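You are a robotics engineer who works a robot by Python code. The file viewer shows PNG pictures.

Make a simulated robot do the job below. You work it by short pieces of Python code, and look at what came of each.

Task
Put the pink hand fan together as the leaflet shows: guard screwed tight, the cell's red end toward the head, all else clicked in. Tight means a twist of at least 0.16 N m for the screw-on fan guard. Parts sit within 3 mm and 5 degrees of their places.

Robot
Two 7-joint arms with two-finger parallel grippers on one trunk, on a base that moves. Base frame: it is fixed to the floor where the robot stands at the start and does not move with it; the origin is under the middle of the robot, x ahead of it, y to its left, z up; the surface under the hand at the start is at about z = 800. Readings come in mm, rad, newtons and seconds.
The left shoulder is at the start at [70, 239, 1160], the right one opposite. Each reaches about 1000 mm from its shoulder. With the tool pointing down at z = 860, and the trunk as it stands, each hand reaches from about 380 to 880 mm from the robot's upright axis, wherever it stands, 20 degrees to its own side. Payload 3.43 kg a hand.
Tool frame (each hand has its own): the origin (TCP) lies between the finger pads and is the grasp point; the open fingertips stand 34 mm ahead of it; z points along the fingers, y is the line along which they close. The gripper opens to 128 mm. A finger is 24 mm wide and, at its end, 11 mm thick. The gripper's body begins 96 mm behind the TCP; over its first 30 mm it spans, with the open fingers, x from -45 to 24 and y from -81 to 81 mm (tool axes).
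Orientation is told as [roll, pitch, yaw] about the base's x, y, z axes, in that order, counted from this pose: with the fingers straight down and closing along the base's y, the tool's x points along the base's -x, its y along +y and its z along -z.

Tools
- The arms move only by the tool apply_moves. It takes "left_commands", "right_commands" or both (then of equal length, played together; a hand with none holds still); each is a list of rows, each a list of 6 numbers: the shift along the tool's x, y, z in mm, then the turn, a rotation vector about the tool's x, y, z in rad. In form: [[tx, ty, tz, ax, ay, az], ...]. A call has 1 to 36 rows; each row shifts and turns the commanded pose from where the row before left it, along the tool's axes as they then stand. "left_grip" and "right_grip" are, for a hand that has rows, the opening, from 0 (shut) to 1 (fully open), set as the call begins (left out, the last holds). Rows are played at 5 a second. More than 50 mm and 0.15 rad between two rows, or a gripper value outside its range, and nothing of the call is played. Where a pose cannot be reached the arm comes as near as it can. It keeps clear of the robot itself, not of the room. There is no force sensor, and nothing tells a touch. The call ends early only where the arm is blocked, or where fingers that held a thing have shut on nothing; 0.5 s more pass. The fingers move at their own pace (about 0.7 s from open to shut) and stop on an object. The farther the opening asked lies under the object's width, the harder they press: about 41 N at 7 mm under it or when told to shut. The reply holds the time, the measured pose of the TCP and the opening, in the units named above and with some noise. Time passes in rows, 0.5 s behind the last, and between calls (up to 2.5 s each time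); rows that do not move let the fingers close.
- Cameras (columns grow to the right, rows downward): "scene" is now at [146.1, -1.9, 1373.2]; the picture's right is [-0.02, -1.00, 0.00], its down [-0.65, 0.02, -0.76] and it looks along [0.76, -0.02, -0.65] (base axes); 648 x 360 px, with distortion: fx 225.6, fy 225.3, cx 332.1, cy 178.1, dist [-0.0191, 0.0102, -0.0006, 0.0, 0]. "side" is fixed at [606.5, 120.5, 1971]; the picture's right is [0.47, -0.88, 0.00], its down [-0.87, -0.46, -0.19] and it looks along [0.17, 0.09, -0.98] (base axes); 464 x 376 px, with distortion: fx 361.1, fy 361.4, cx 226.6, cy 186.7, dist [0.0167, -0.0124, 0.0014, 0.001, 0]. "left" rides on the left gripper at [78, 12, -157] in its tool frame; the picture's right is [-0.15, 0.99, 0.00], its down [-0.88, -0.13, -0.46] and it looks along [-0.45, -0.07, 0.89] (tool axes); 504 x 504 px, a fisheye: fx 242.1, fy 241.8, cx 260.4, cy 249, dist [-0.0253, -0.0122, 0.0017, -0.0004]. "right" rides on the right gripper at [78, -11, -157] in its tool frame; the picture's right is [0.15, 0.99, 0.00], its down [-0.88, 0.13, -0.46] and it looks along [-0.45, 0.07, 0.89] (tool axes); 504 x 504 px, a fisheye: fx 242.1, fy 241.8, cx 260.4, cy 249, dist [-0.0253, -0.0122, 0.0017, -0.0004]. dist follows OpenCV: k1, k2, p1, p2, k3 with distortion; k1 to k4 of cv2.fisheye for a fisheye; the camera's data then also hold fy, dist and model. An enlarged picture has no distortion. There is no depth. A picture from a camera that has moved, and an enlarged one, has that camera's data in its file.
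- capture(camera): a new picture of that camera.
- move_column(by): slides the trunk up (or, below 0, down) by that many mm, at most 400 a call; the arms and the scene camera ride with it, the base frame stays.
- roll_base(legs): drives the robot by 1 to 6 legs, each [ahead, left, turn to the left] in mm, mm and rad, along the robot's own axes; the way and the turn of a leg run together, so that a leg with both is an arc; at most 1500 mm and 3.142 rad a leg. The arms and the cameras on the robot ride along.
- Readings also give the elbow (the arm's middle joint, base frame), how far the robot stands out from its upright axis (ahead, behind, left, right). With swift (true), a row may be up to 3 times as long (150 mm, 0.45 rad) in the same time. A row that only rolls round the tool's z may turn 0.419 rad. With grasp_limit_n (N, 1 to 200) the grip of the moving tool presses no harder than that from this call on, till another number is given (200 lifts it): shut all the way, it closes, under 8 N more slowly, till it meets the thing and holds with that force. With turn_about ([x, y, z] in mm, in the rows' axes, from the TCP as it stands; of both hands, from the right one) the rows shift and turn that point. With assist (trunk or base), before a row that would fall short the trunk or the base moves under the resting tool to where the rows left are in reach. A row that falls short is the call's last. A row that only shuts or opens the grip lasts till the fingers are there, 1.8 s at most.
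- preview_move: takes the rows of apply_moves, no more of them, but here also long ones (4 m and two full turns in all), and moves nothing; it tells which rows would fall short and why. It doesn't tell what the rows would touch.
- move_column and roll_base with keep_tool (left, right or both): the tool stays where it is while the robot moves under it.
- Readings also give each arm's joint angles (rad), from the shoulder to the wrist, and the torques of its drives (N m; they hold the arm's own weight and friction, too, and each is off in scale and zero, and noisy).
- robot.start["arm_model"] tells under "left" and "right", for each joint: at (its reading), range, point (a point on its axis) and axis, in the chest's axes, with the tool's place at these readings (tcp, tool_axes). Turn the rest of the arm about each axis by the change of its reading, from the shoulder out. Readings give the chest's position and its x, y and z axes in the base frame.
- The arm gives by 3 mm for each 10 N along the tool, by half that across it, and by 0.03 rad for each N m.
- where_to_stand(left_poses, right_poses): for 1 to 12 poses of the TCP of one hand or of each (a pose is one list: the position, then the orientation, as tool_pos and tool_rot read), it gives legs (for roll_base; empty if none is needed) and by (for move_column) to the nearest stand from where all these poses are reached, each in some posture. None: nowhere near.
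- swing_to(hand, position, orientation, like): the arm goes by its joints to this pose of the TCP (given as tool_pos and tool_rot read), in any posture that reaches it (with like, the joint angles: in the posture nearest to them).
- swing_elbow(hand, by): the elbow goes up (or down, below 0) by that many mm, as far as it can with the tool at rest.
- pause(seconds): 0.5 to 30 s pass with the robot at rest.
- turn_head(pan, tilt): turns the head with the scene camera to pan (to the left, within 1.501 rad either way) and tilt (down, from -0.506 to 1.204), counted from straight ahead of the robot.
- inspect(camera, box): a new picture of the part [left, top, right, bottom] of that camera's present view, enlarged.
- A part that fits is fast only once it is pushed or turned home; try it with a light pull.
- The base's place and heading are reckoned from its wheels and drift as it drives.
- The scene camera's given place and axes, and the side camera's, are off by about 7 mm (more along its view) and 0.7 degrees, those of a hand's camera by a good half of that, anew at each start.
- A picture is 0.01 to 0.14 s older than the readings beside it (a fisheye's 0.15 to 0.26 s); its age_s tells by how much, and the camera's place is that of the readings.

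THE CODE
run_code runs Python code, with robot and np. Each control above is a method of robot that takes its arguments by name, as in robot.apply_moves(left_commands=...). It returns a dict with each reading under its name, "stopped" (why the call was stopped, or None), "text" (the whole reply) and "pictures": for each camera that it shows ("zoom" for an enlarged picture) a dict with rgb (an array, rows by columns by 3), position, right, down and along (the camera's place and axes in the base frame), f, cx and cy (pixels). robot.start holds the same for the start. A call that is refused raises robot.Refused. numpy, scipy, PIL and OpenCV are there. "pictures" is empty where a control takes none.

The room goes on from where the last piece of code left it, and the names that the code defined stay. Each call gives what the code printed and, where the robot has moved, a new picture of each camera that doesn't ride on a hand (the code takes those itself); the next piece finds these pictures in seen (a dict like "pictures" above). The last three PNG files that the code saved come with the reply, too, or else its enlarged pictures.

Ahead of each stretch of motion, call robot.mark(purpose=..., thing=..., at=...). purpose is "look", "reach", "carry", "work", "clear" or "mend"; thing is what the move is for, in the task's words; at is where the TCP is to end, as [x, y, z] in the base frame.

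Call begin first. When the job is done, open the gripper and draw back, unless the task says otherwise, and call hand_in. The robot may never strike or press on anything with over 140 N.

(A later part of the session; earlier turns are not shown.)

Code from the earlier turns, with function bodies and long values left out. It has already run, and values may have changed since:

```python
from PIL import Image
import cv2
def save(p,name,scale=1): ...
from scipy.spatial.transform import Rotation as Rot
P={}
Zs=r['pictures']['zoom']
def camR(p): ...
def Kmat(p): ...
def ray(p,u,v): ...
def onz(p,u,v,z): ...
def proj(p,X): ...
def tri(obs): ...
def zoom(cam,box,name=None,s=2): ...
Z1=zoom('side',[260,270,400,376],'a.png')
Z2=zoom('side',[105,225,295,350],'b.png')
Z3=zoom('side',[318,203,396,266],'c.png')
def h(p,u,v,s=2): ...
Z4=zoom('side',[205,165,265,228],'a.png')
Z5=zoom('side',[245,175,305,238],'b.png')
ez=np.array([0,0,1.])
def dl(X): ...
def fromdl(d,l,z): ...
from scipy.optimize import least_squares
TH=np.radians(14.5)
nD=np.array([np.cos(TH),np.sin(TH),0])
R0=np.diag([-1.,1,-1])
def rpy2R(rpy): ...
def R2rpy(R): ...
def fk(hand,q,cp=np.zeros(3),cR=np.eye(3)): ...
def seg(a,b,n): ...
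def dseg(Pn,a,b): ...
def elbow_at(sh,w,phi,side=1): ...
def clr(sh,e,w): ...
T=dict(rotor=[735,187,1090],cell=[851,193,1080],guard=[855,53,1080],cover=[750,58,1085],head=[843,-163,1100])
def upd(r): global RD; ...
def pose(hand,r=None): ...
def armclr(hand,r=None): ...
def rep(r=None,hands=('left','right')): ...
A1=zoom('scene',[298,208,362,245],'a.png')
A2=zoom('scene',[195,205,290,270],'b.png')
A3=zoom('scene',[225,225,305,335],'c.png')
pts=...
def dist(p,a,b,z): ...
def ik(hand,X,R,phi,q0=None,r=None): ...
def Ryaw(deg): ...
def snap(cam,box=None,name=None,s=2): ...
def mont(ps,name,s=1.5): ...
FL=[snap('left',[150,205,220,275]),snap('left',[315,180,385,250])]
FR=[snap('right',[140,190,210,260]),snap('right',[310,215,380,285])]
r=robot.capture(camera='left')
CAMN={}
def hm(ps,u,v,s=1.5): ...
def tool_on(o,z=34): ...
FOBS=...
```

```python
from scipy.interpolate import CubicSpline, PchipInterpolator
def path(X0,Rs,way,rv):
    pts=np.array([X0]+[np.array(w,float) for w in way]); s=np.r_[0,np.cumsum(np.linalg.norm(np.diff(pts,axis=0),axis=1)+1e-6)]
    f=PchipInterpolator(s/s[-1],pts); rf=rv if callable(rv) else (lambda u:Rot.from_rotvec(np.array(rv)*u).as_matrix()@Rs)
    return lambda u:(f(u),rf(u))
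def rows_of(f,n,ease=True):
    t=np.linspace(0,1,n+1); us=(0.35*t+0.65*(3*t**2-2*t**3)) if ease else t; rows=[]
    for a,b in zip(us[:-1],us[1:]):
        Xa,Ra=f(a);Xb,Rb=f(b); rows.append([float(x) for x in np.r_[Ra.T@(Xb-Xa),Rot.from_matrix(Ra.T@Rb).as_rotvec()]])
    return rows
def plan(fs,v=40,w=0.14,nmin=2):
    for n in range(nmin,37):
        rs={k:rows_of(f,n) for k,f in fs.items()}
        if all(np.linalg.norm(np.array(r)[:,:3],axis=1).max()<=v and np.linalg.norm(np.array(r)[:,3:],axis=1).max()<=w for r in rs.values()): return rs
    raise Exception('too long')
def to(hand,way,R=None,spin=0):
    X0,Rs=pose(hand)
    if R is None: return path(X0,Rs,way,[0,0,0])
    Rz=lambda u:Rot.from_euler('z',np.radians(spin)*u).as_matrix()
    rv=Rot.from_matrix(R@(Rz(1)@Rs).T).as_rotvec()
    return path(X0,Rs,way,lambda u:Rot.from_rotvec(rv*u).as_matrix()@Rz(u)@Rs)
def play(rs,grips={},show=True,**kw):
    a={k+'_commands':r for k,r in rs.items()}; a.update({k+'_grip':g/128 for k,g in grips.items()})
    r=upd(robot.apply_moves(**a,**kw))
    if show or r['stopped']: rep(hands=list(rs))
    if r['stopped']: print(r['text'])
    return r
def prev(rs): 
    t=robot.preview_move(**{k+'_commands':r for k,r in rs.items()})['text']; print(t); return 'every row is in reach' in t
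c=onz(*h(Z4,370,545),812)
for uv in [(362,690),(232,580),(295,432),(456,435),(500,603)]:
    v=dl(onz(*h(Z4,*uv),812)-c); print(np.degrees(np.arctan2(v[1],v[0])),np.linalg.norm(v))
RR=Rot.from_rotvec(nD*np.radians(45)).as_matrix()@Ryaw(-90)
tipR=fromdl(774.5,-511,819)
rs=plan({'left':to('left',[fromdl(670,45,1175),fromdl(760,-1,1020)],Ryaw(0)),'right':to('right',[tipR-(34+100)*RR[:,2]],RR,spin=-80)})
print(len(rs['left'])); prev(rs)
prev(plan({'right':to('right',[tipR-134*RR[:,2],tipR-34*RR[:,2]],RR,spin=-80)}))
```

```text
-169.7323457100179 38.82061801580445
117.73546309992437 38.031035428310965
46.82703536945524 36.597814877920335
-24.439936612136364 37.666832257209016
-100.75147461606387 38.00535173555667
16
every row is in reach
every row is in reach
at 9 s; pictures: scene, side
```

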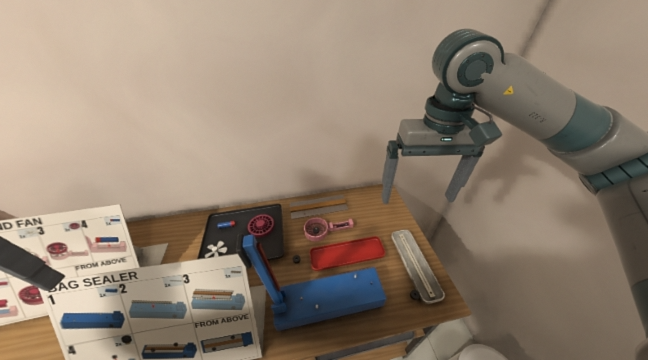

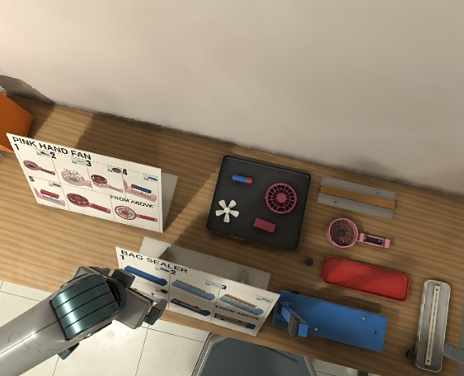

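```python
robot.mark(purpose='reach',thing='fan rotor (left hand) and fan handle (right hand)',at=fromdl(760,-1,853).round().tolist())
rs=plan({'left':to('left',[fromdl(670,45,1175),fromdl(760,-1,1020)],Ryaw(-16)),'right':to('right',[tipR-(34+100)*RR[:,2]],RR,spin=-80)})
if prev(rs):
    play(rs,{'left':40,'right':56})
    L1=snap('left',None,'a.png'); R1=snap('right',None,'b.png')
    print(R2rpy(RR),R2rpy(Ryaw(-16)),dl(tipR-134*RR[:,2]),RD['left_elbow'])
```

```text
every row is in reach
t 14.3 stopped None base [164.0, -269.1, 0.074] chest [168.8, -264.9, 1333.2]
left pos [735.3, 188.9, 1020.7] dl [ 759.2   -1.2 1020.7] rot [-0.003, -0.001, -0.03] w 39.7 clr,phi (96, -11)
   q [1.138, 0.995, -1.138, 1.689, -1.794, 1.653, -2.615] tau [29.64, 9.04, 13.98, 2.72, 0.09, 0.1, 0.04]
right pos [899.9, -394.9, 913.7] dl [ 772.4 -607.6  913.7] rot [0.003, 0.782, -1.317] w 56.3 clr,phi (415, -20)
   q [1.07, 0.468, -1.127, 0.791, -1.227, 1.384, -1.637] tau [27.35, 4.0, 5.7, 1.48, 0.75, -0.17, 0.24]
[-0.     0.785 -1.318] [ 0.     0.    -0.026] [ 774.5   -605.752  913.752] [427.1, 342.2, 1235.2]
at 14 s; pictures: scene, side, a.png, b.png
```

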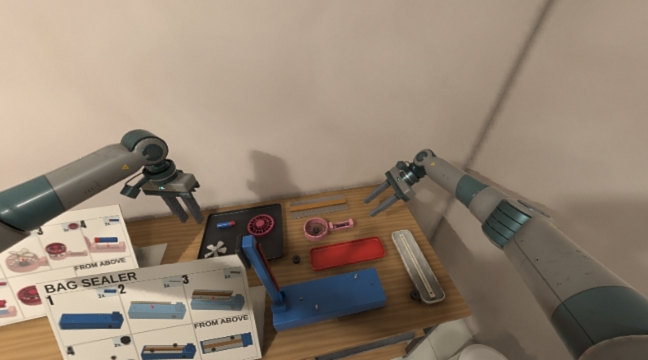

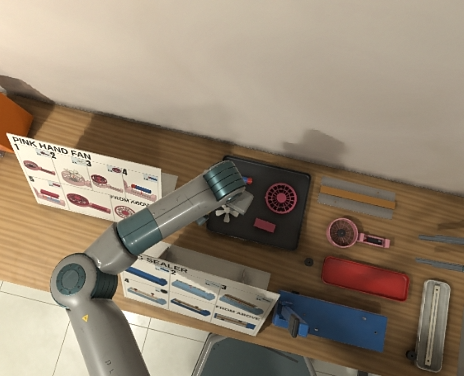

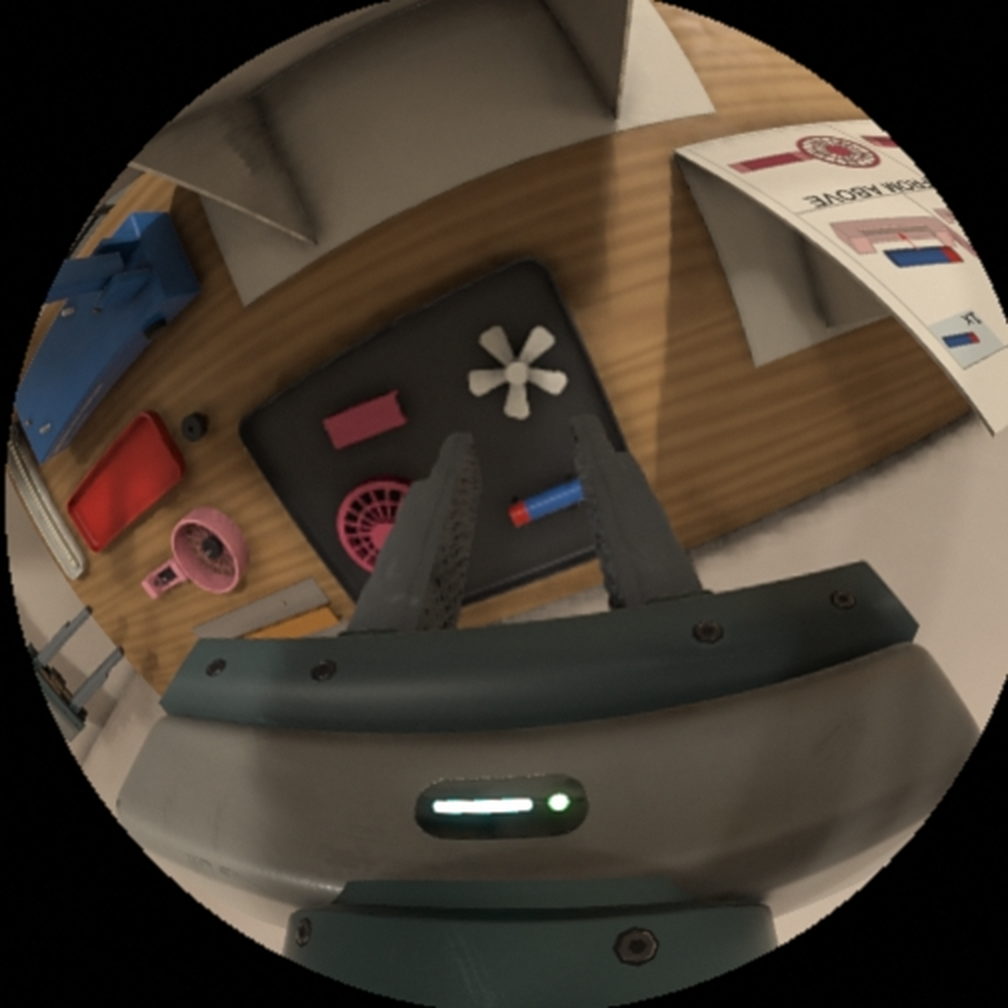

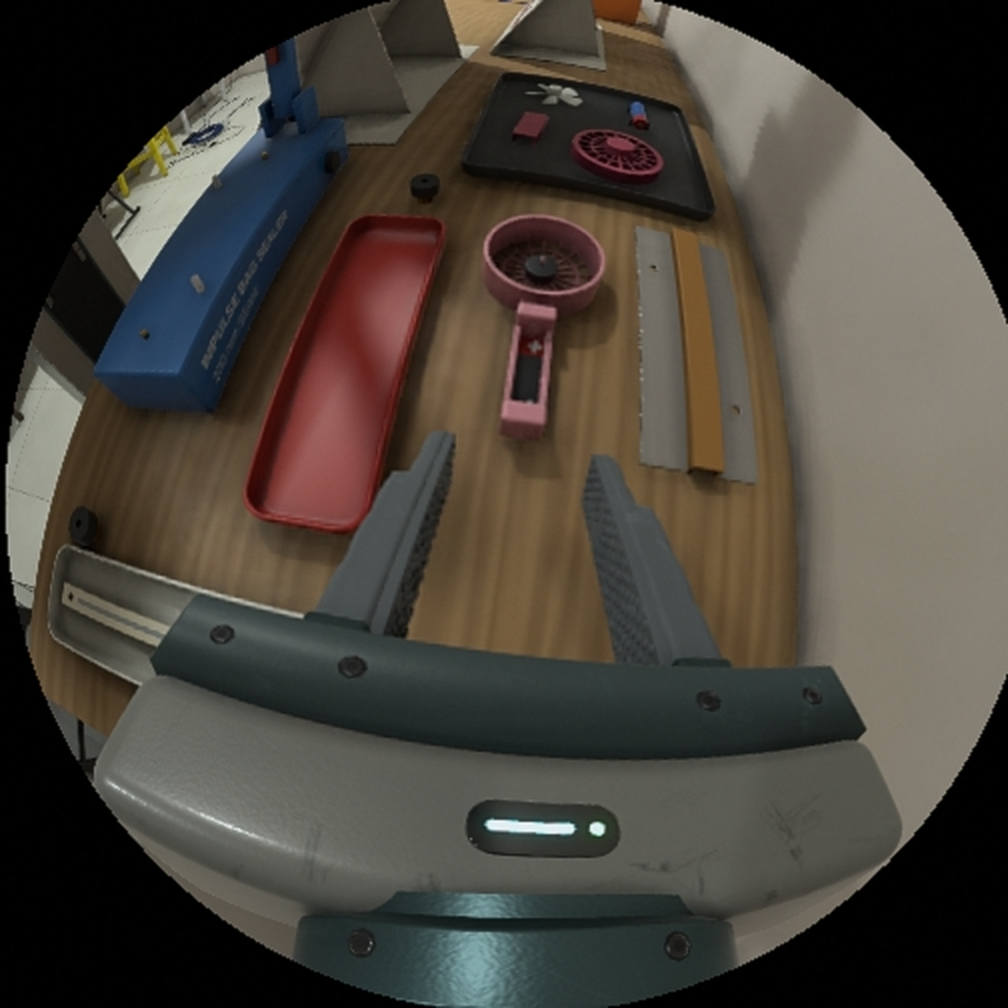

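```python
def bx(u,v,w=80): return [u-w//2,v-w//2,u+w//2,v+w//2]
L1a=[snap('left',bx(259,187)),snap('left',bx(263,228))]
L1b=[snap('left',bx(182,222,90)),snap('left',bx(108,280,90))]
R1a=[snap('right',bx(270,146)),snap('right',bx(262,218,90))]
mont(L1a,'a.png');mont(L1b,'b.png');mont(R1a,'c.png')
L1c=[snap('left',bx(98,213)),snap('left',bx(143,300))]
R1b=[snap('right',bx(295,65,90)),snap('right',bx(215,92))]
R1c=[snap('right',bx(330,135)),snap('right',bx(365,205))]
```

```text
at 14 s; pictures: a.png, b.png, c.png
```

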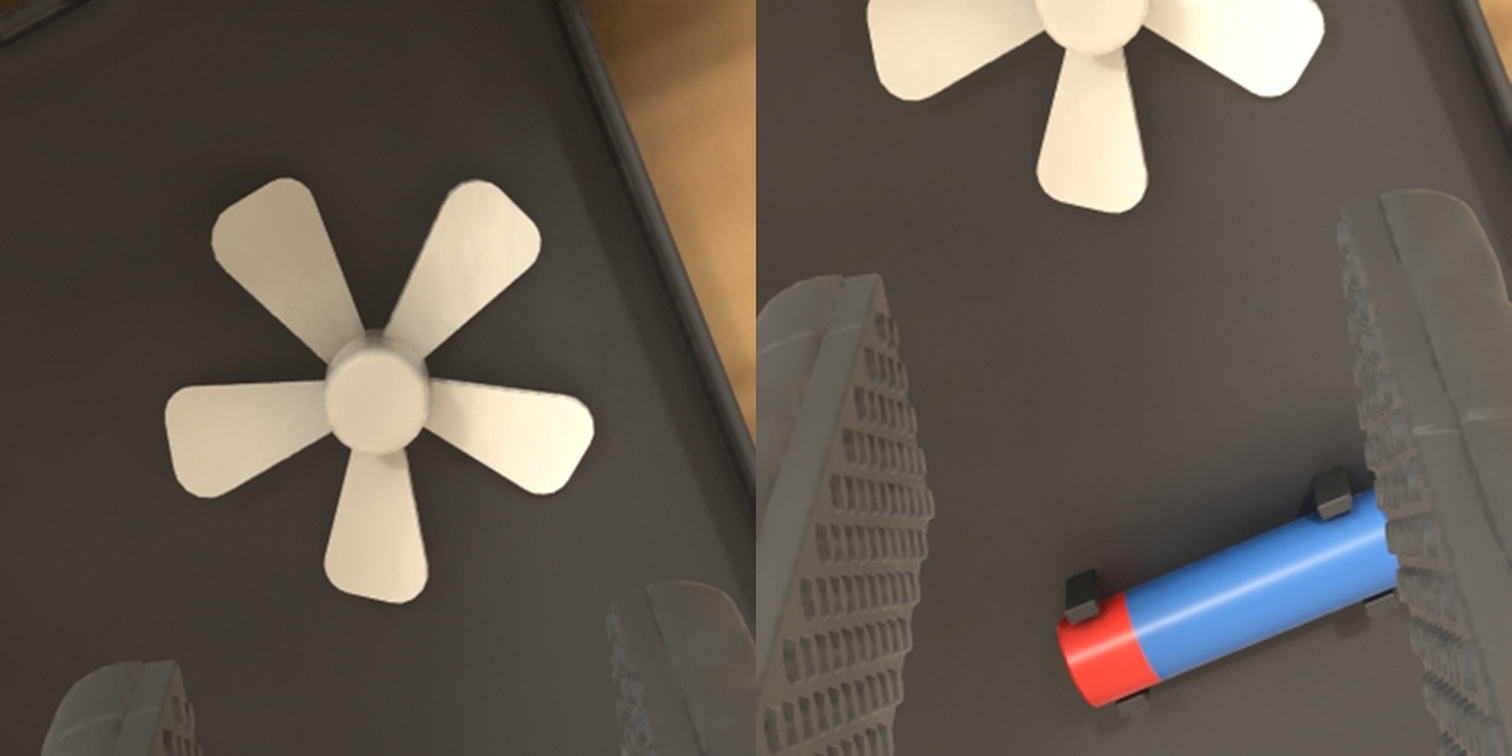

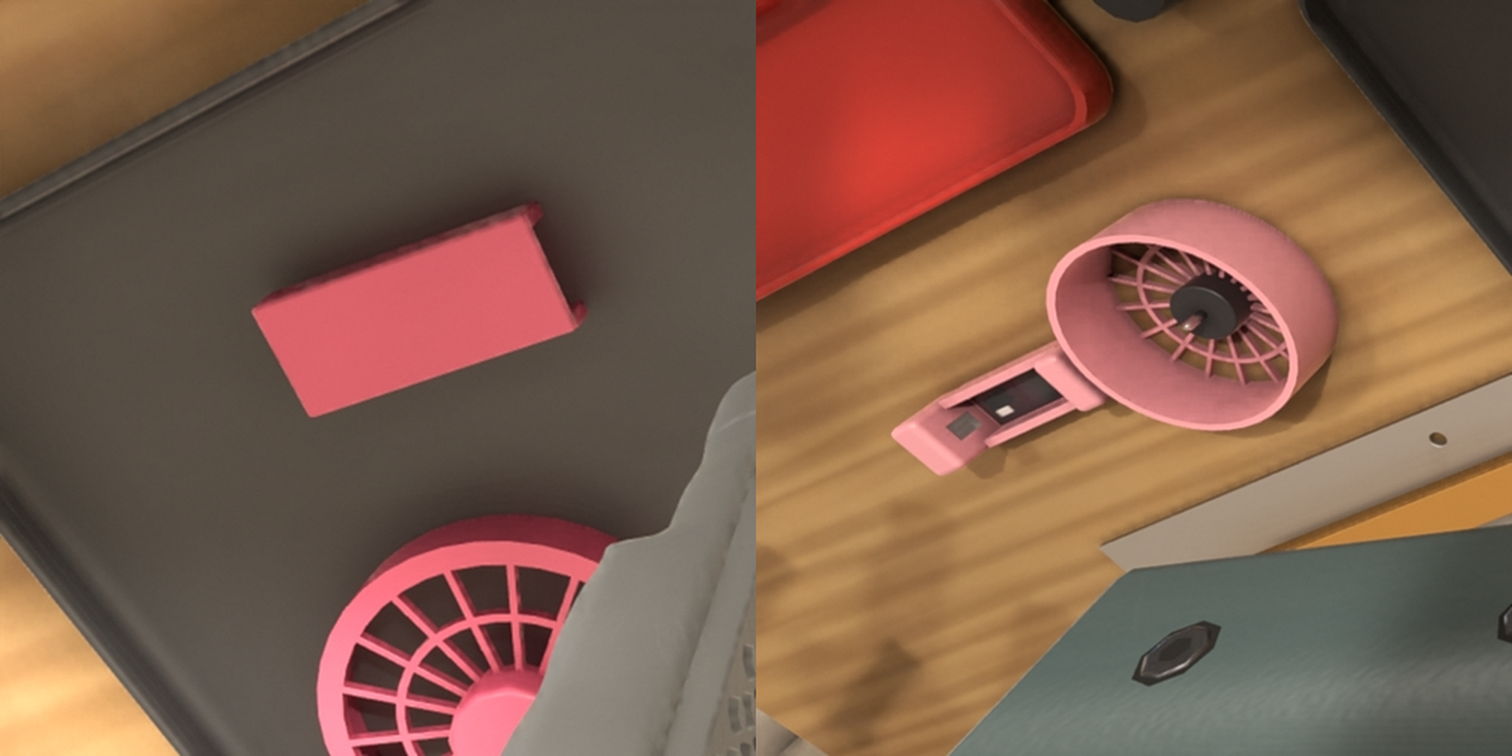

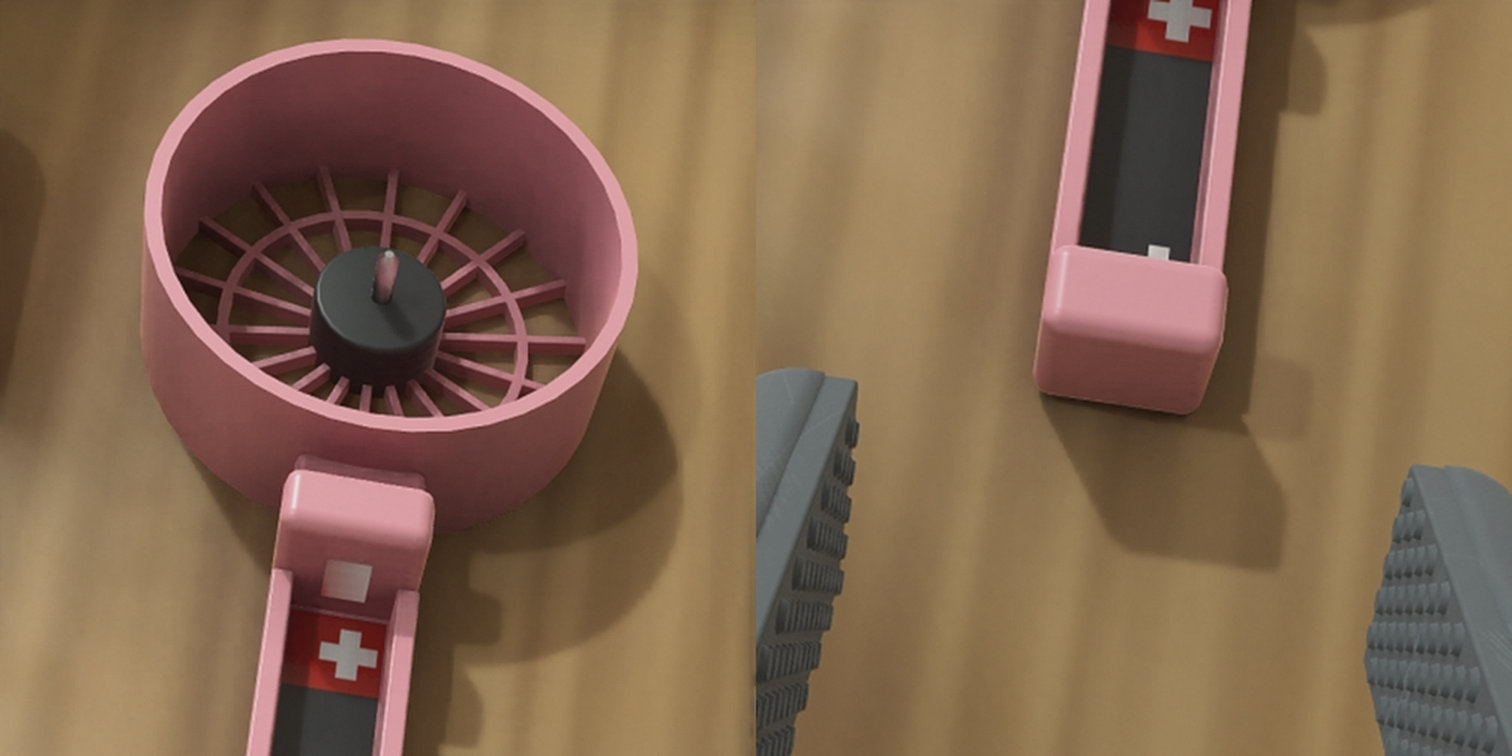

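```python
mont(L1c,'a.png');mont(R1b,'b.png');mont(R1c,'c.png')
```

```text
at 14 s; pictures: a.png, b.png, c.png
```

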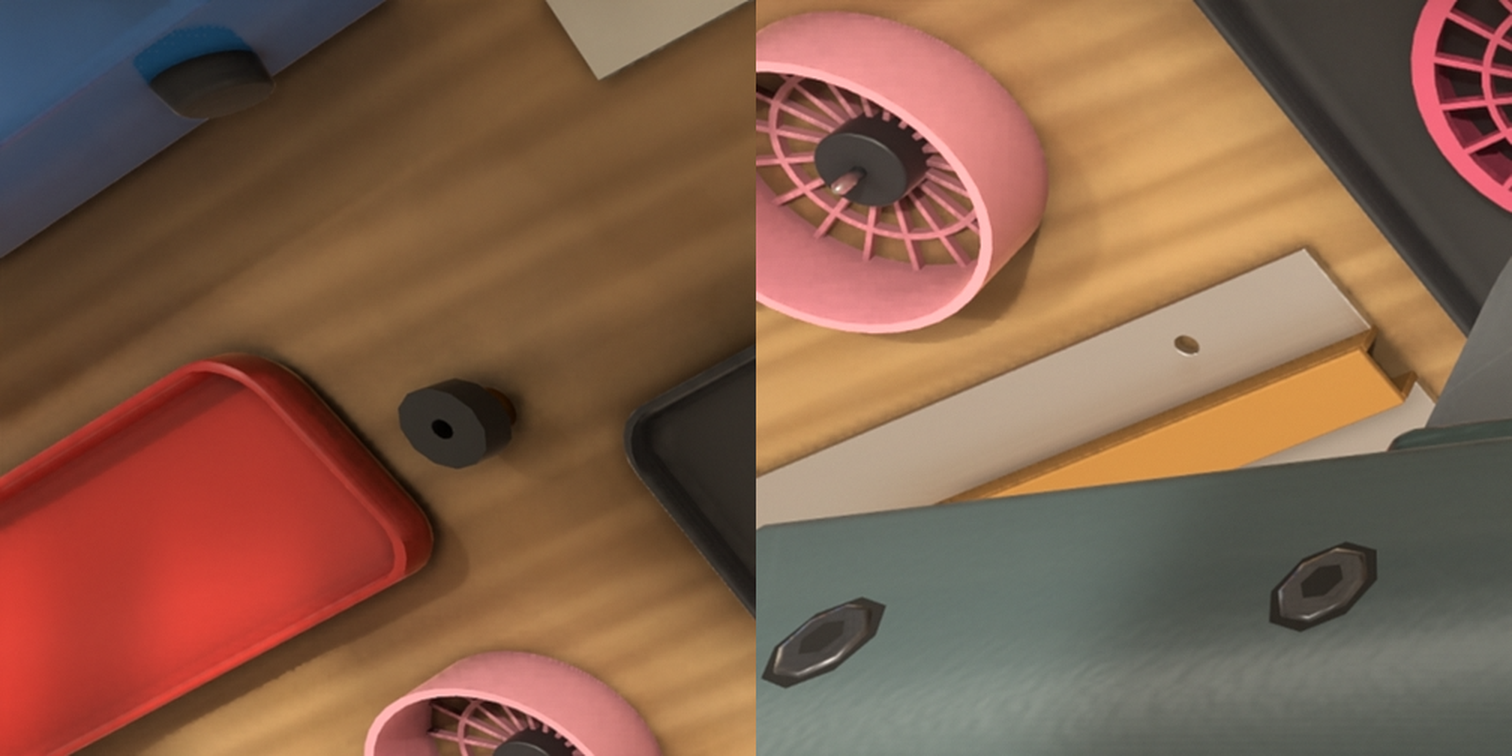

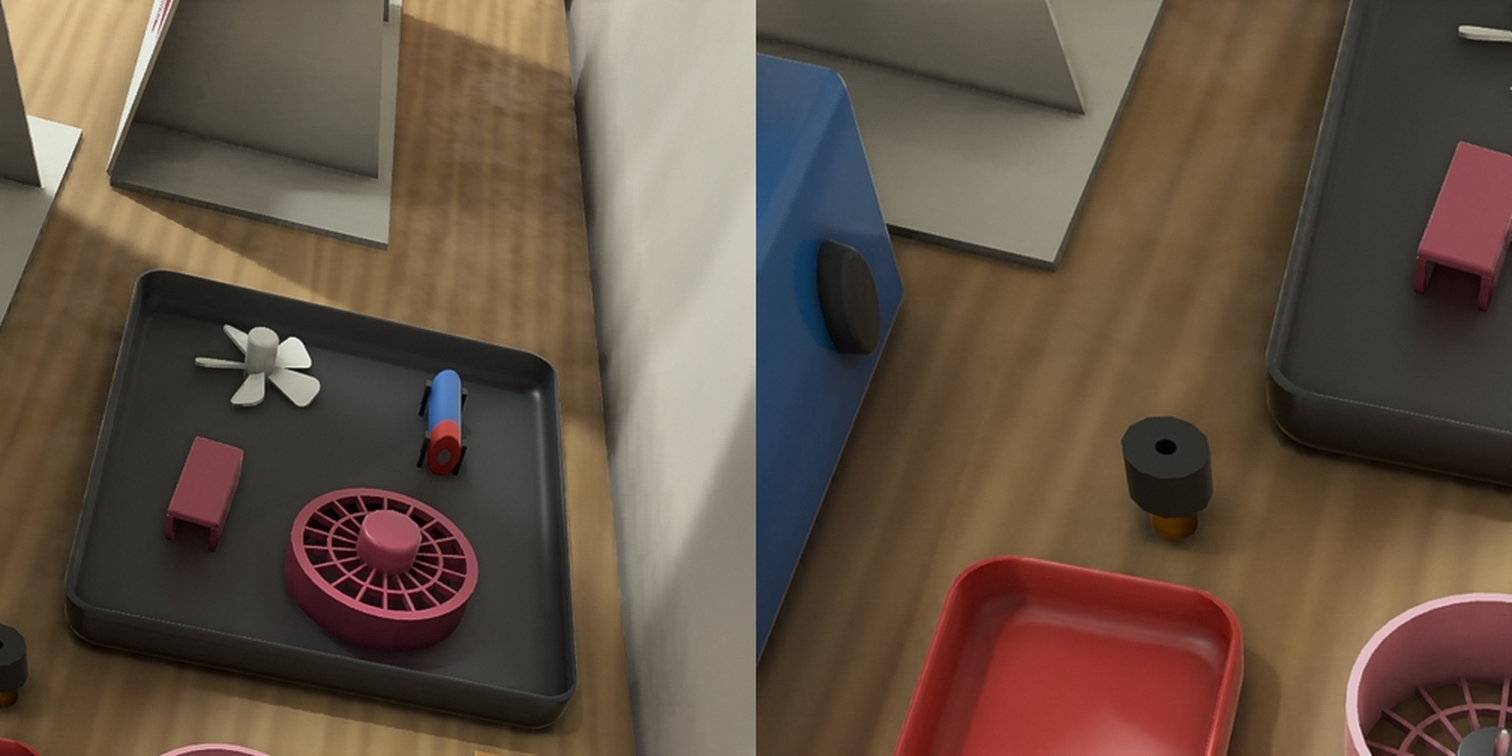

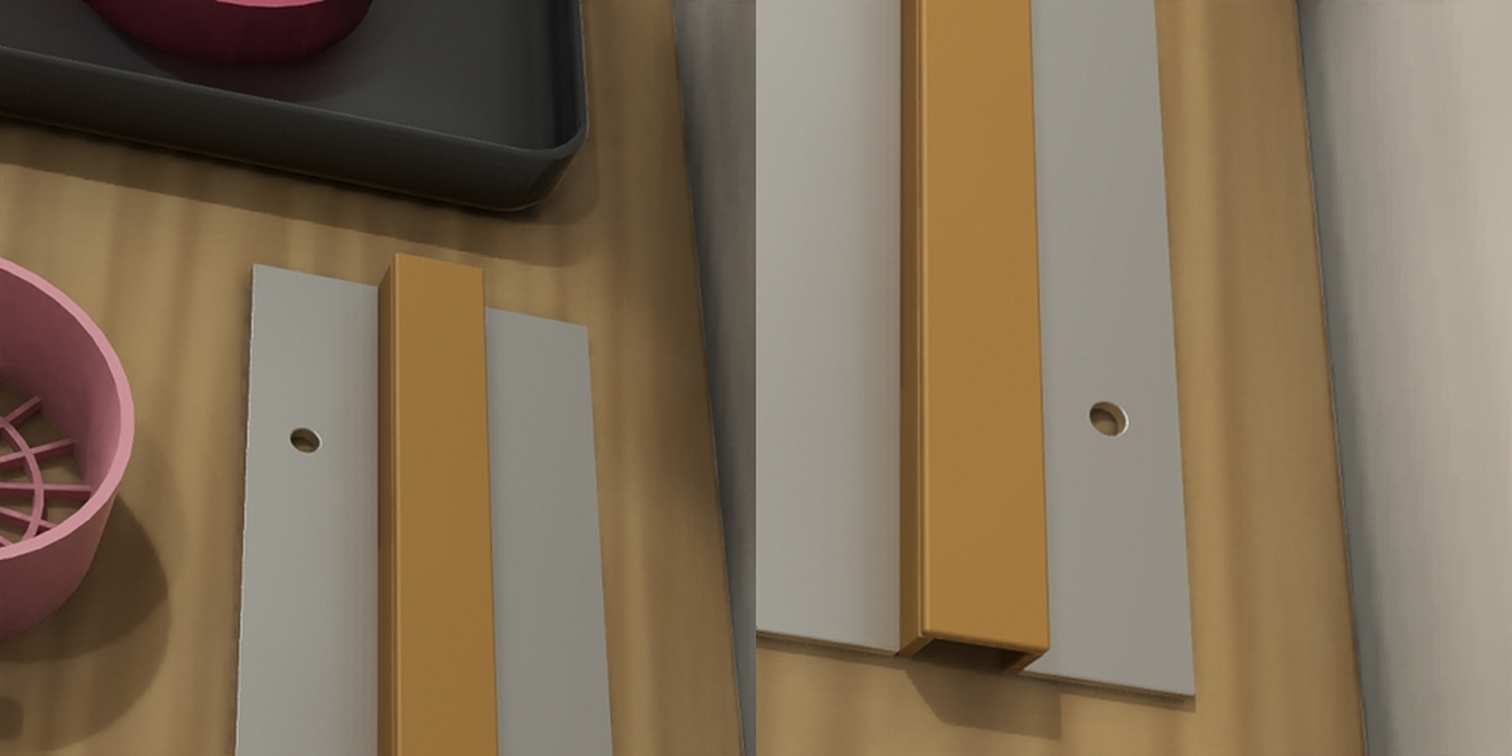

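```python
def nomcam(sg):
    az=np.radians(8.46)*sg; el=np.radians(27.15)
    e=np.array([np.cos(az),np.sin(az),0]); rt=np.array([-np.sin(az),np.cos(az),0]); al=-np.sin(el)*e+np.cos(el)*ez
    return np.array([78,11.5*sg,-157.3]),np.stack([rt,np.cross(al,rt),al],1)
CAMN={'left':nomcam(1),'right':nomcam(-1)}
def nrm(o):
    p,u,v=o; assert 'model' not in p; return np.array([(u-p['cx'])/p['f'],(v-p['cy'])/p['f']])
ST={}; OB=[]; FO=[]
def orth(R): return Rot.from_matrix(R).as_matrix()
def station(p):
    if p.get('cam') in('left','right'):
        c=p['cam']; key=(c,tuple(np.round(p['position'],1)))
        if key not in ST:
            X,R=pose(c,p['rd']); R2=orth(camR(p))@CAMN[c][1].T; X2=p['position']-R2@CAMN[c][0]
            ST[key]=((X+X2)/2,Rot.from_matrix([R,R2]).mean().as_matrix())
    else:
        key=('fix',tuple(np.round(p['position'],1)))
        ST.setdefault(key,(np.array(p['position'],float),orth(camR(p))))
    return key
def add(name,*os,sig=1.2):
    for o in os: OB.append((name,station(o[0]),nrm(o),sig/min(o[0]['f'],2200),o))
def addf(o,sx,sy): FO.append((o[0]['cam'],nrm(o),sx,sy,o[0]['rd'][o[0]['cam']+'_grip_width'],1.5/o[0]['f']))
def E(v): return cv2.Rodrigues(np.array(v,float))[0]
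def ba(verbose=True):
    global CAM,PT,STF,FP
    names=sorted({o[0] for o in OB}); names=[n for n in names if len({o[1] for o in OB if o[0]==n})>1]; keys=list(ST)
    ob=[o for o in OB if o[0] in names]
    P0=np.array([tri([o[4] for o in ob if o[0]==n])[0] for n in names])
    ni=np.array([names.index(o[0]) for o in ob]);ki=np.array([keys.index(o[1]) for o in ob]);xy=np.array([o[2] for o in ob]);sg=np.array([o[3] for o in ob])
    sc=np.array([[8,8,8,.013,.013,.013] if k[0]=='fix' else [.6,.6,.6,.002,.002,.002] for k in keys])
    def un(x):
        cam={c:(CAMN[c][0]+4*x[6*i:6*i+3],CAMN[c][1]@E(.007*x[6*i+3:6*i+6])) for i,c in enumerate(('left','right'))}
        fp=np.array([12,1,34])+x[12:15]*np.array([.3,1,.4]); s=x[15:15+6*len(keys)].reshape(-1,6)*sc
        st={k:(ST[k][0]+s[i,:3],E(s[i,3:])@ST[k][1]) for i,k in enumerate(keys)}
        return cam,fp,st,P0+x[15+6*len(keys):].reshape(-1,3)
    def res(x,parts=False):
        cam,fp,st,Pn=un(x); Cs=[];Rs=[]
        for k in keys:
            X,R=st[k]
            if k[0]!='fix': X,R=X+R@cam[k[0]][0],R@cam[k[0]][1]
            Cs.append(X);Rs.append(R)
        c=np.einsum('nji,nj->ni',np.array(Rs)[ki],Pn[ni]-np.array(Cs)[ki]); r1=(c[:,:2]/c[:,2:]-xy)/sg[:,None]
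        r2=[]
        for cn,n,sx,sy,w,s in FO:
            c=cam[cn][1].T@(np.array([sx*fp[0],sy*(w/2+fp[1]),fp[2]])-cam[cn][0]); r2.append((c[:2]/c[2]-n)/s)
        if parts: return r1,np.array(r2)
        r1=r1/(1+(r1/3)**2)**.25
        return np.r_[r1.ravel(),np.ravel(r2),x[:15+6*len(keys)]]
    s=least_squares(res,np.zeros(15+6*len(keys)+3*len(names)))
    CAM,FP,STF,Pn=un(s.x); PT=dict(zip(names,Pn)); r1,r2=res(s.x,True); cov=np.sqrt(np.diag(np.linalg.inv(s.jac.T@s.jac)))
    print('rms',np.sqrt((r1**2).mean()).round(2),np.sqrt((r2**2).mean()).round(2),'pad',FP)
    for i,c in enumerate(CAM): print(c,CAM[c][0],'+-',4*cov[6*i:6*i+3],'rot',.007*s.x[6*i+3:6*i+6],'+-',.007*cov[6*i+3:6*i+6])
    for o,r in zip(ob,r1):
        if np.abs(r).max()>3: print(' outlier',o[0],o[1],r)
    if verbose:
        for i,n in enumerate(names): print(n,dl(PT[n]).round(1),cov[15+6*len(keys)+3*i:][:3].round(1))
        for i,k in enumerate(keys): print(k[0],(s.x[15+6*i:21+6*i]*sc[i]))
for c in FOBS:
    for o,sx,sy in FOBS[c]: addf(o,sx,sy)
addf(hm(L1a,880,273),1,-1); addf(hm(R1a,858,380),1,-1); addf(hm(R1a,1412,465),1,1); addf(hm(R1a,1364,658),-1,1)
B1=zoom('side',[295,170,405,275],'a.png'); B2=zoom('side',[135,165,275,280],'b.png')
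add('shaft',h(A1,376,385),h(Z3,292,359),hm(L1b,1187,327),hm(L1c,836,191),hm(R1a,388,255),sig=2)
add('motor',h(A1,378,415),h(Z3,282,360),hm(R1a,381,298),hm(L1c,860,173),sig=1.5)
add('minus',h(A1,962,320),h(Z3,730,457),hm(L1b,1005,412))
add('plus',h(A1,741,362),h(Z3,555,420),hm(R1a,348,655))
add('hub',h(A2,342,482),h(Z4,370,541),hm(L1a,377,402),hm(R1b,263,335),sig=1.5)
add('knob',h(A2,846,199),h(Z5,544,270),hm(R1b,392,529),sig=2)
add('cellnub',h(A2,565,199),h(Z4,667,197),hm(R1b,443,457),sig=2)
add('nut',h(A2,1240,583),hm(L1c,442,429),hm(R1b,1165,446),hm(FR,1393,119))
add('hole1',h(A1,156,112),hm(L1c,1187,344),hm(R1c,305,440))
add('pl_c1',hm(L1c,1305,249),hm(R1c,253,264),h(A2,1185,150))
add('pl_c2',h(A1,998,28),hm(L1b,1100,546))
add('lbase',hm(L1c,599,80),hm(R1b,1054,263),h(Z2,809,312),h(A3,655,390),sig=2)
add('cov_fl',h(Z5,238,517),hm(L1b,577,328),hm(R1b,243,447),sig=2)
add('cov_fr',h(Z5,475,600),hm(L1b,311,418),hm(R1b,220,520),sig=2)
add('cov_nl',h(Z5,207,609),hm(L1b,523,212),hm(R1b,197,437),sig=2)
add('cov_nr',h(Z5,443,694),hm(L1b,251,311),hm(R1b,168,508),sig=2)
add('endblk',h(A1,1049,255),h(Z3,821,484),hm(R1a,1138,291),sig=3)
add('blk1',h(A1,668,324),h(Z3,521,414),hm(R1a,359,497),sig=3)
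ba()
```

```text
rms 0.25 0.77 pad [11.781  0.849 33.924]
left [  73.555    9.467 -153.093] +- [0.825 0.788 0.835] rot [-0.001 -0.003  0.007] +- [0.004 0.004 0.002]
right [  80.781  -12.358 -154.049] +- [0.618 0.531 0.813] rot [ 0.005  0.002 -0.011] +- [0.003 0.002 0.001]
blk1 [ 774.4 -440.   826.5] [0.9 1.2 1.7]
cellnub [872.2 -64.  813.3] [1.3 1.3 2. ]
cov_fl [ 758.  -104.1  817.6] [0.9 1.  1.7]
cov_fr [ 750.8 -169.4  818.1] [0.9 1.  1.6]
cov_nl [ 731.7 -101.5  816.2] [0.9 1.  1.7]
cov_nr [ 724.6 -166.7  817.5] [0.9 1.  1.6]
endblk [ 775.  -520.6  825.8] [0.8 1.1 2. ]
hole1 [ 870.7 -345.4  803.4] [0.8 1.  1.3]
hub [760.6  -7.5 821.8] [0.9 0.8 1.8]
knob [ 839.1 -168.3  828.8] [1.2 1.2 1.8]
lbase [ 599.5 -187.4  802.5] [1.  1.2 1.5]
minus [ 778.9 -504.2  804.3] [1.  1.1 1.7]
motor [ 775.1 -380.3  812.1] [0.7 1.  1.3]
nut [ 661.  -294.   823.3] [0.7 1.  1.1]
pl_c1 [ 856.  -288.6  803. ] [0.8 1.  1.3]
pl_c2 [ 856.5 -533.   801.9] [1.3 1.3 1.9]
plus [ 777.5 -456.5  805. ] [0.7 1.  1.4]
shaft [ 774.8 -380.1  821.9] [0.7 1.  1.3]
fix [ 5.392 -6.3   -3.328  0.002  0.007 -0.009]
fix [-0.794  0.254  4.554 -0.005 -0.    -0.   ]
left [-0.161 -0.109 -0.057 -0.     0.    -0.001]
right [ 0.247  0.041  0.016 -0.    -0.    -0.001]
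right [-0.112  0.102  0.034  0.001  0.     0.   ]
at 14 s; pictures: a.png, b.png
```

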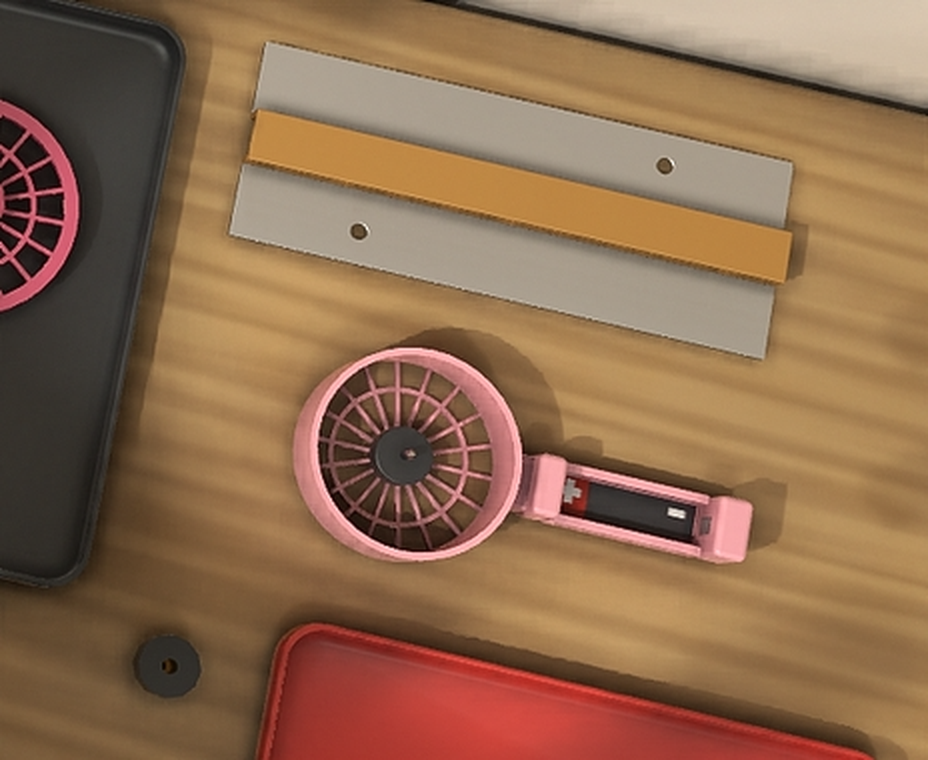

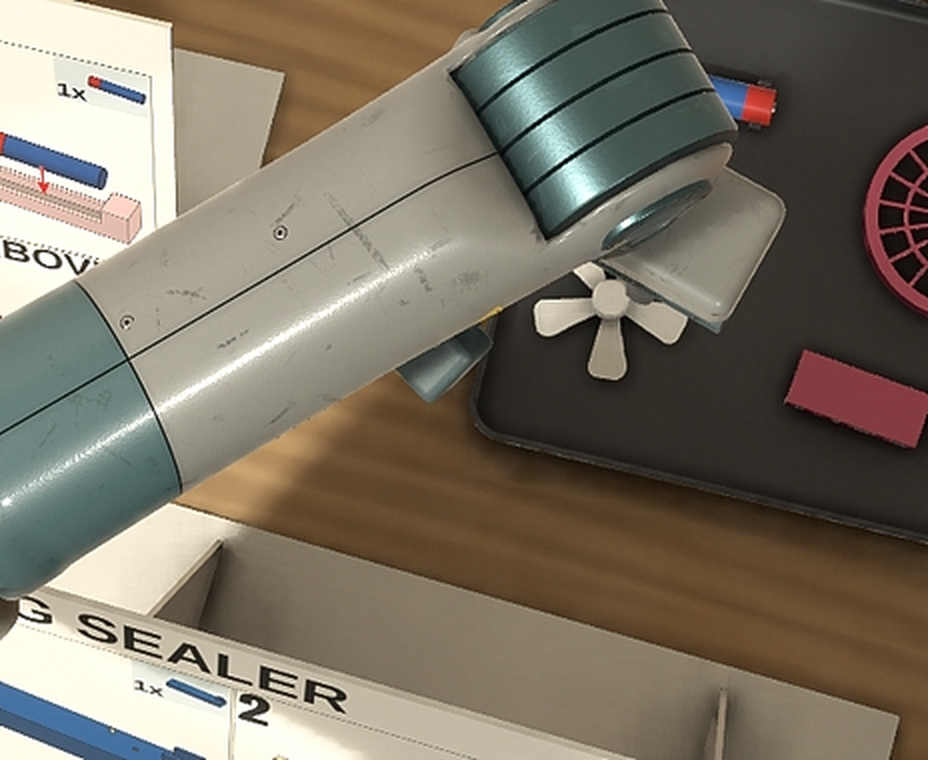

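```python
add('nut',h(B1,168,666)); add('hole1',h(B1,359,232)); add('hole2',h(B1,665,166),hm(R1c,1108,419)); add('pl_c1',h(B1,229,235)); add('pl_c2',h(B1,764,359)); add('pl_c3',h(B1,794,161),hm(R1c,1195,695)); add('pl_c4',h(B1,265,41),hm(R1c,587,326))
add('fbase',h(B2,285,72),hm(R1b,387,243)); add('lbase',h(B2,900,715))
ba(False)
def cor(p):
    k=station(p); X,R=STF.get(k,ST[k])
    if k[0]!='fix': X,R=X+R@CAM[k[0]][0],R@CAM[k[0]][1]
    q=dict(p); q.update(position=X,right=R[:,0],down=R[:,1],along=R[:,2]); return q
def C(o): return (cor(o[0]),o[1],o[2])
def tr(*os):
    X,e=tri([C(o) for o in os]); return dl(X).round(1),e
def oz(o,z): return dl(onz(*C(o),z)).round(1)
def ondl(o,ax,val):
    c,d=ray(*C(o)); c=dl(c);d=dl(d); return (c+d*(val-c[ax])/d[ax]).round(1)
for n in ('hub','shaft','motor','endblk','blk1','knob'): print(n,dl(PT[n]))
def circ(c,r,n=72): a=np.linspace(0,2*np.pi,n+1); return np.array(c)+r*np.stack([np.cos(a),np.sin(a),0*a],1)
def fitcirc(os,c0,r0,fixz=None):
    rs=[ray(*C(o)) for o in os]
    def f(x):
        z=x[2] if fixz is None else fixz
        return [np.linalg.norm((o+d*(z-o[2])/d[2])[:2]-x[:2])-x[3] for o,d in rs]+[1e-3*(x[2]-c0[2])]
    s=least_squares(f,np.r_[c0,r0]); print('circle',dl(s.x[:3]).round(2),'r',s.x[3].round(2),'res',np.abs(s.fun).max().round(2)); return s.x
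ring=fitcirc([hm(R1a,360,39),hm(R1a,144,210),hm(R1a,637,260),hm(R1a,415,432),hm(L1b,1046,300),hm(L1b,1125,235),hm(L1b,1297,365),hm(L1b,1222,430),h(A1,144,378),h(A1,605,372),h(A1,380,184),h(A1,375,561)],PT['shaft'],45)
print('blk bottom',ondl(hm(R1a,1112,403),1,-528),'wall top',tr(hm(R1a,273,569),h(A1,714,406)),tr(hm(R1a,291,570),h(A1,712,393)),tr(hm(L1b,989,447),h(A1,997,251)))
print('blade tip',tr(hm(R1b,197,361),hm(L1a,510,208)),tr(hm(R1b,232,403),hm(L1a,290,178)),tr(hm(R1b,258,405),hm(L1a,212,240)),tr(hm(R1b,303,405),hm(L1a,178,392)),tr(hm(R1b,319,390),hm(L1a,200,496)))
def draw(p,curves,s=1.5):
    q=cor(p); im=np.array(Image.fromarray(p['rgb']).resize((int(p['rgb'].shape[1]*s),int(p['rgb'].shape[0]*s)),Image.LANCZOS))
    for i,c in enumerate(curves):
        uv=(proj(q,c)+.5)*s-.5; col=[(0,255,0),(0,255,255),(255,255,0),(60,60,255)][i%4]
        if len(uv)==1: cv2.drawMarker(im,tuple(int(round(x)) for x in uv[0]),col,cv2.MARKER_CROSS,14,1)
        else: cv2.polylines(im,[np.round(uv*16).astype(np.int32)],False,col,1,cv2.LINE_AA,4)
    return im
H=PT['hub']
R1d=snap('right',bx(279,47,36))
cs=[circ(H,9),circ(H-20*ez,9),circ(H-12*ez,38)]
mont([draw(R1d,cs),draw(L1a[0],cs)],'a.png',1)
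```

```text
rms 0.24 0.77 pad [11.781  0.85  33.928]
left [  73.57     9.436 -153.084] +- [0.798 0.725 0.821] rot [-0.002 -0.003  0.007] +- [0.004 0.003 0.002]
right [  80.791  -12.388 -154.046] +- [0.612 0.52  0.809] rot [ 0.005  0.002 -0.011] +- [0.003 0.002 0.001]
hub [760.641  -7.473 821.779]
shaft [ 774.882 -380.044  821.87 ]
motor [ 775.117 -380.28   812.115]
endblk [ 775.054 -520.566  825.813]
blk1 [ 774.467 -439.997  826.532]
knob [ 839.161 -168.268  828.787]
circle [ 774.93 -380.33  828.31] r 46.0 res 0.29
blk bottom [ 774.6 -528.   802.2] wall top (array([ 761.7, -447.2,  813.4]), [0.06, 0.06]) (array([ 764.8, -447.4,  813.9]), [0.14, 0.14]) (array([ 788.1, -513.8,  812.9]), [0.05, 0.05])
blade tip (array([733.8,  23.7, 794.6]), [11.79, 11.79]) (array([736.5,  -7.4, 789.7]), [11.04, 11.04]) (array([745.7, -23.6, 797.8]), [17.63, 17.63]) (array([768.2, -39.9, 807.8]), [20.88, 20.88]) (array([780. , -43.2, 816.6]), [16.37, 16.37])
at 14 s; pictures: a.png
```

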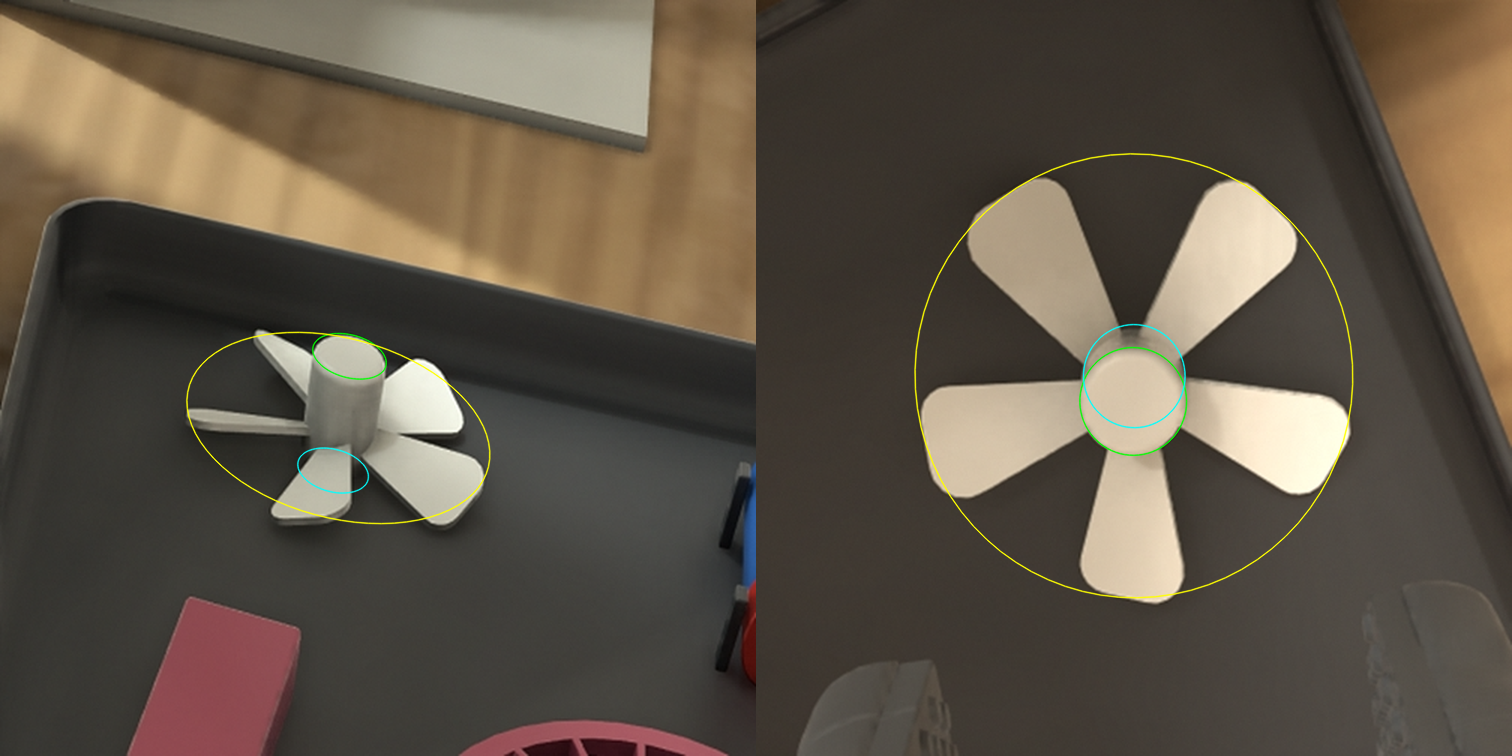

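```python
r=upd(robot.swing_elbow(hand='left',by=190)); rep(); print(r['left_elbow'])
```

```text
t 16.7 stopped None base [164.0, -269.2, 0.074] chest [169.3, -263.9, 1335.5]
left pos [735.5, 188.4, 1020.4] dl [ 759.2   -1.8 1020.4] rot [-0.003, -0.001, -0.03] w 39.7 clr,phi (204, 32)
   q [1.969, 0.887, -2.409, 1.689, -1.353, 1.031, -2.611] tau [31.3, -8.56, 11.87, -3.18, 0.05, 0.02, -0.08]
right pos [899.9, -395.0, 913.7] dl [ 772.3 -607.7  913.7] rot [0.001, 0.786, -1.315] w 56.3 clr,phi (414, -20)
   q [1.068, 0.466, -1.126, 0.787, -1.227, 1.384, -1.642] tau [27.88, 2.75, 5.69, 1.64, 0.74, -0.18, 0.09]
[462.7, 316.4, 1425.0]
at 17 s; pictures: scene, side
```

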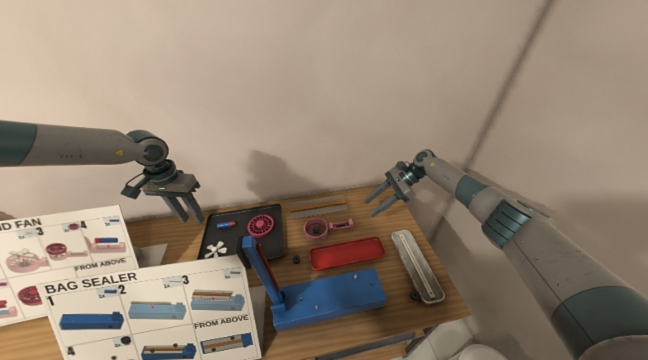

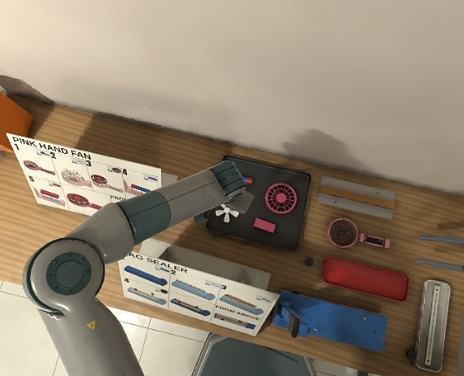

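```python
tipR=fromdl(775,-523,813)
rs=plan({'left':to('left',[fromdl(760.6,-7.5,880)],Ryaw(-16)),'right':to('right',[tipR-(34+22)*RR[:,2]],RR)},v=30)
if prev(rs):
    play(rs)
    L2=snap('left',None,'a.png'); L2a=snap('left',bx(262,222,110),'b.png'); R2a=snap('right',bx(260,225,100),'c.png')
    print(dl(tipR-56*RR[:,2]),RD['left_elbow'])
```

```text
every row is in reach
t 18.6 stopped None base [164.0, -269.2, 0.074] chest [169.1, -263.6, 1333.3]
left pos [737.4, 183.4, 879.6] dl [759.8  -7.1 879.6] rot [0.005, -0.001, -0.022] w 39.7 clr,phi (106, 28)
   q [1.552, 0.873, -2.159, 1.55, -1.581, 0.967, -2.552] tau [31.26, -0.61, 12.13, -1.2, -0.04, -0.05, 0.01]
right pos [891.7, -349.5, 852.8] dl [ 775.8 -561.6  852.8] rot [0.001, 0.786, -1.315] w 56.3 clr,phi (390, -21)
   q [1.018, 0.353, -1.138, 0.66, -1.246, 1.316, -1.714] tau [27.53, 2.49, 4.1, 2.12, 0.62, -0.16, 0.12]
[ 775.    -562.598  852.598] [484.3, 311.6, 1312.1]
at 19 s; pictures: scene, side, a.png, b.png, c.png
```

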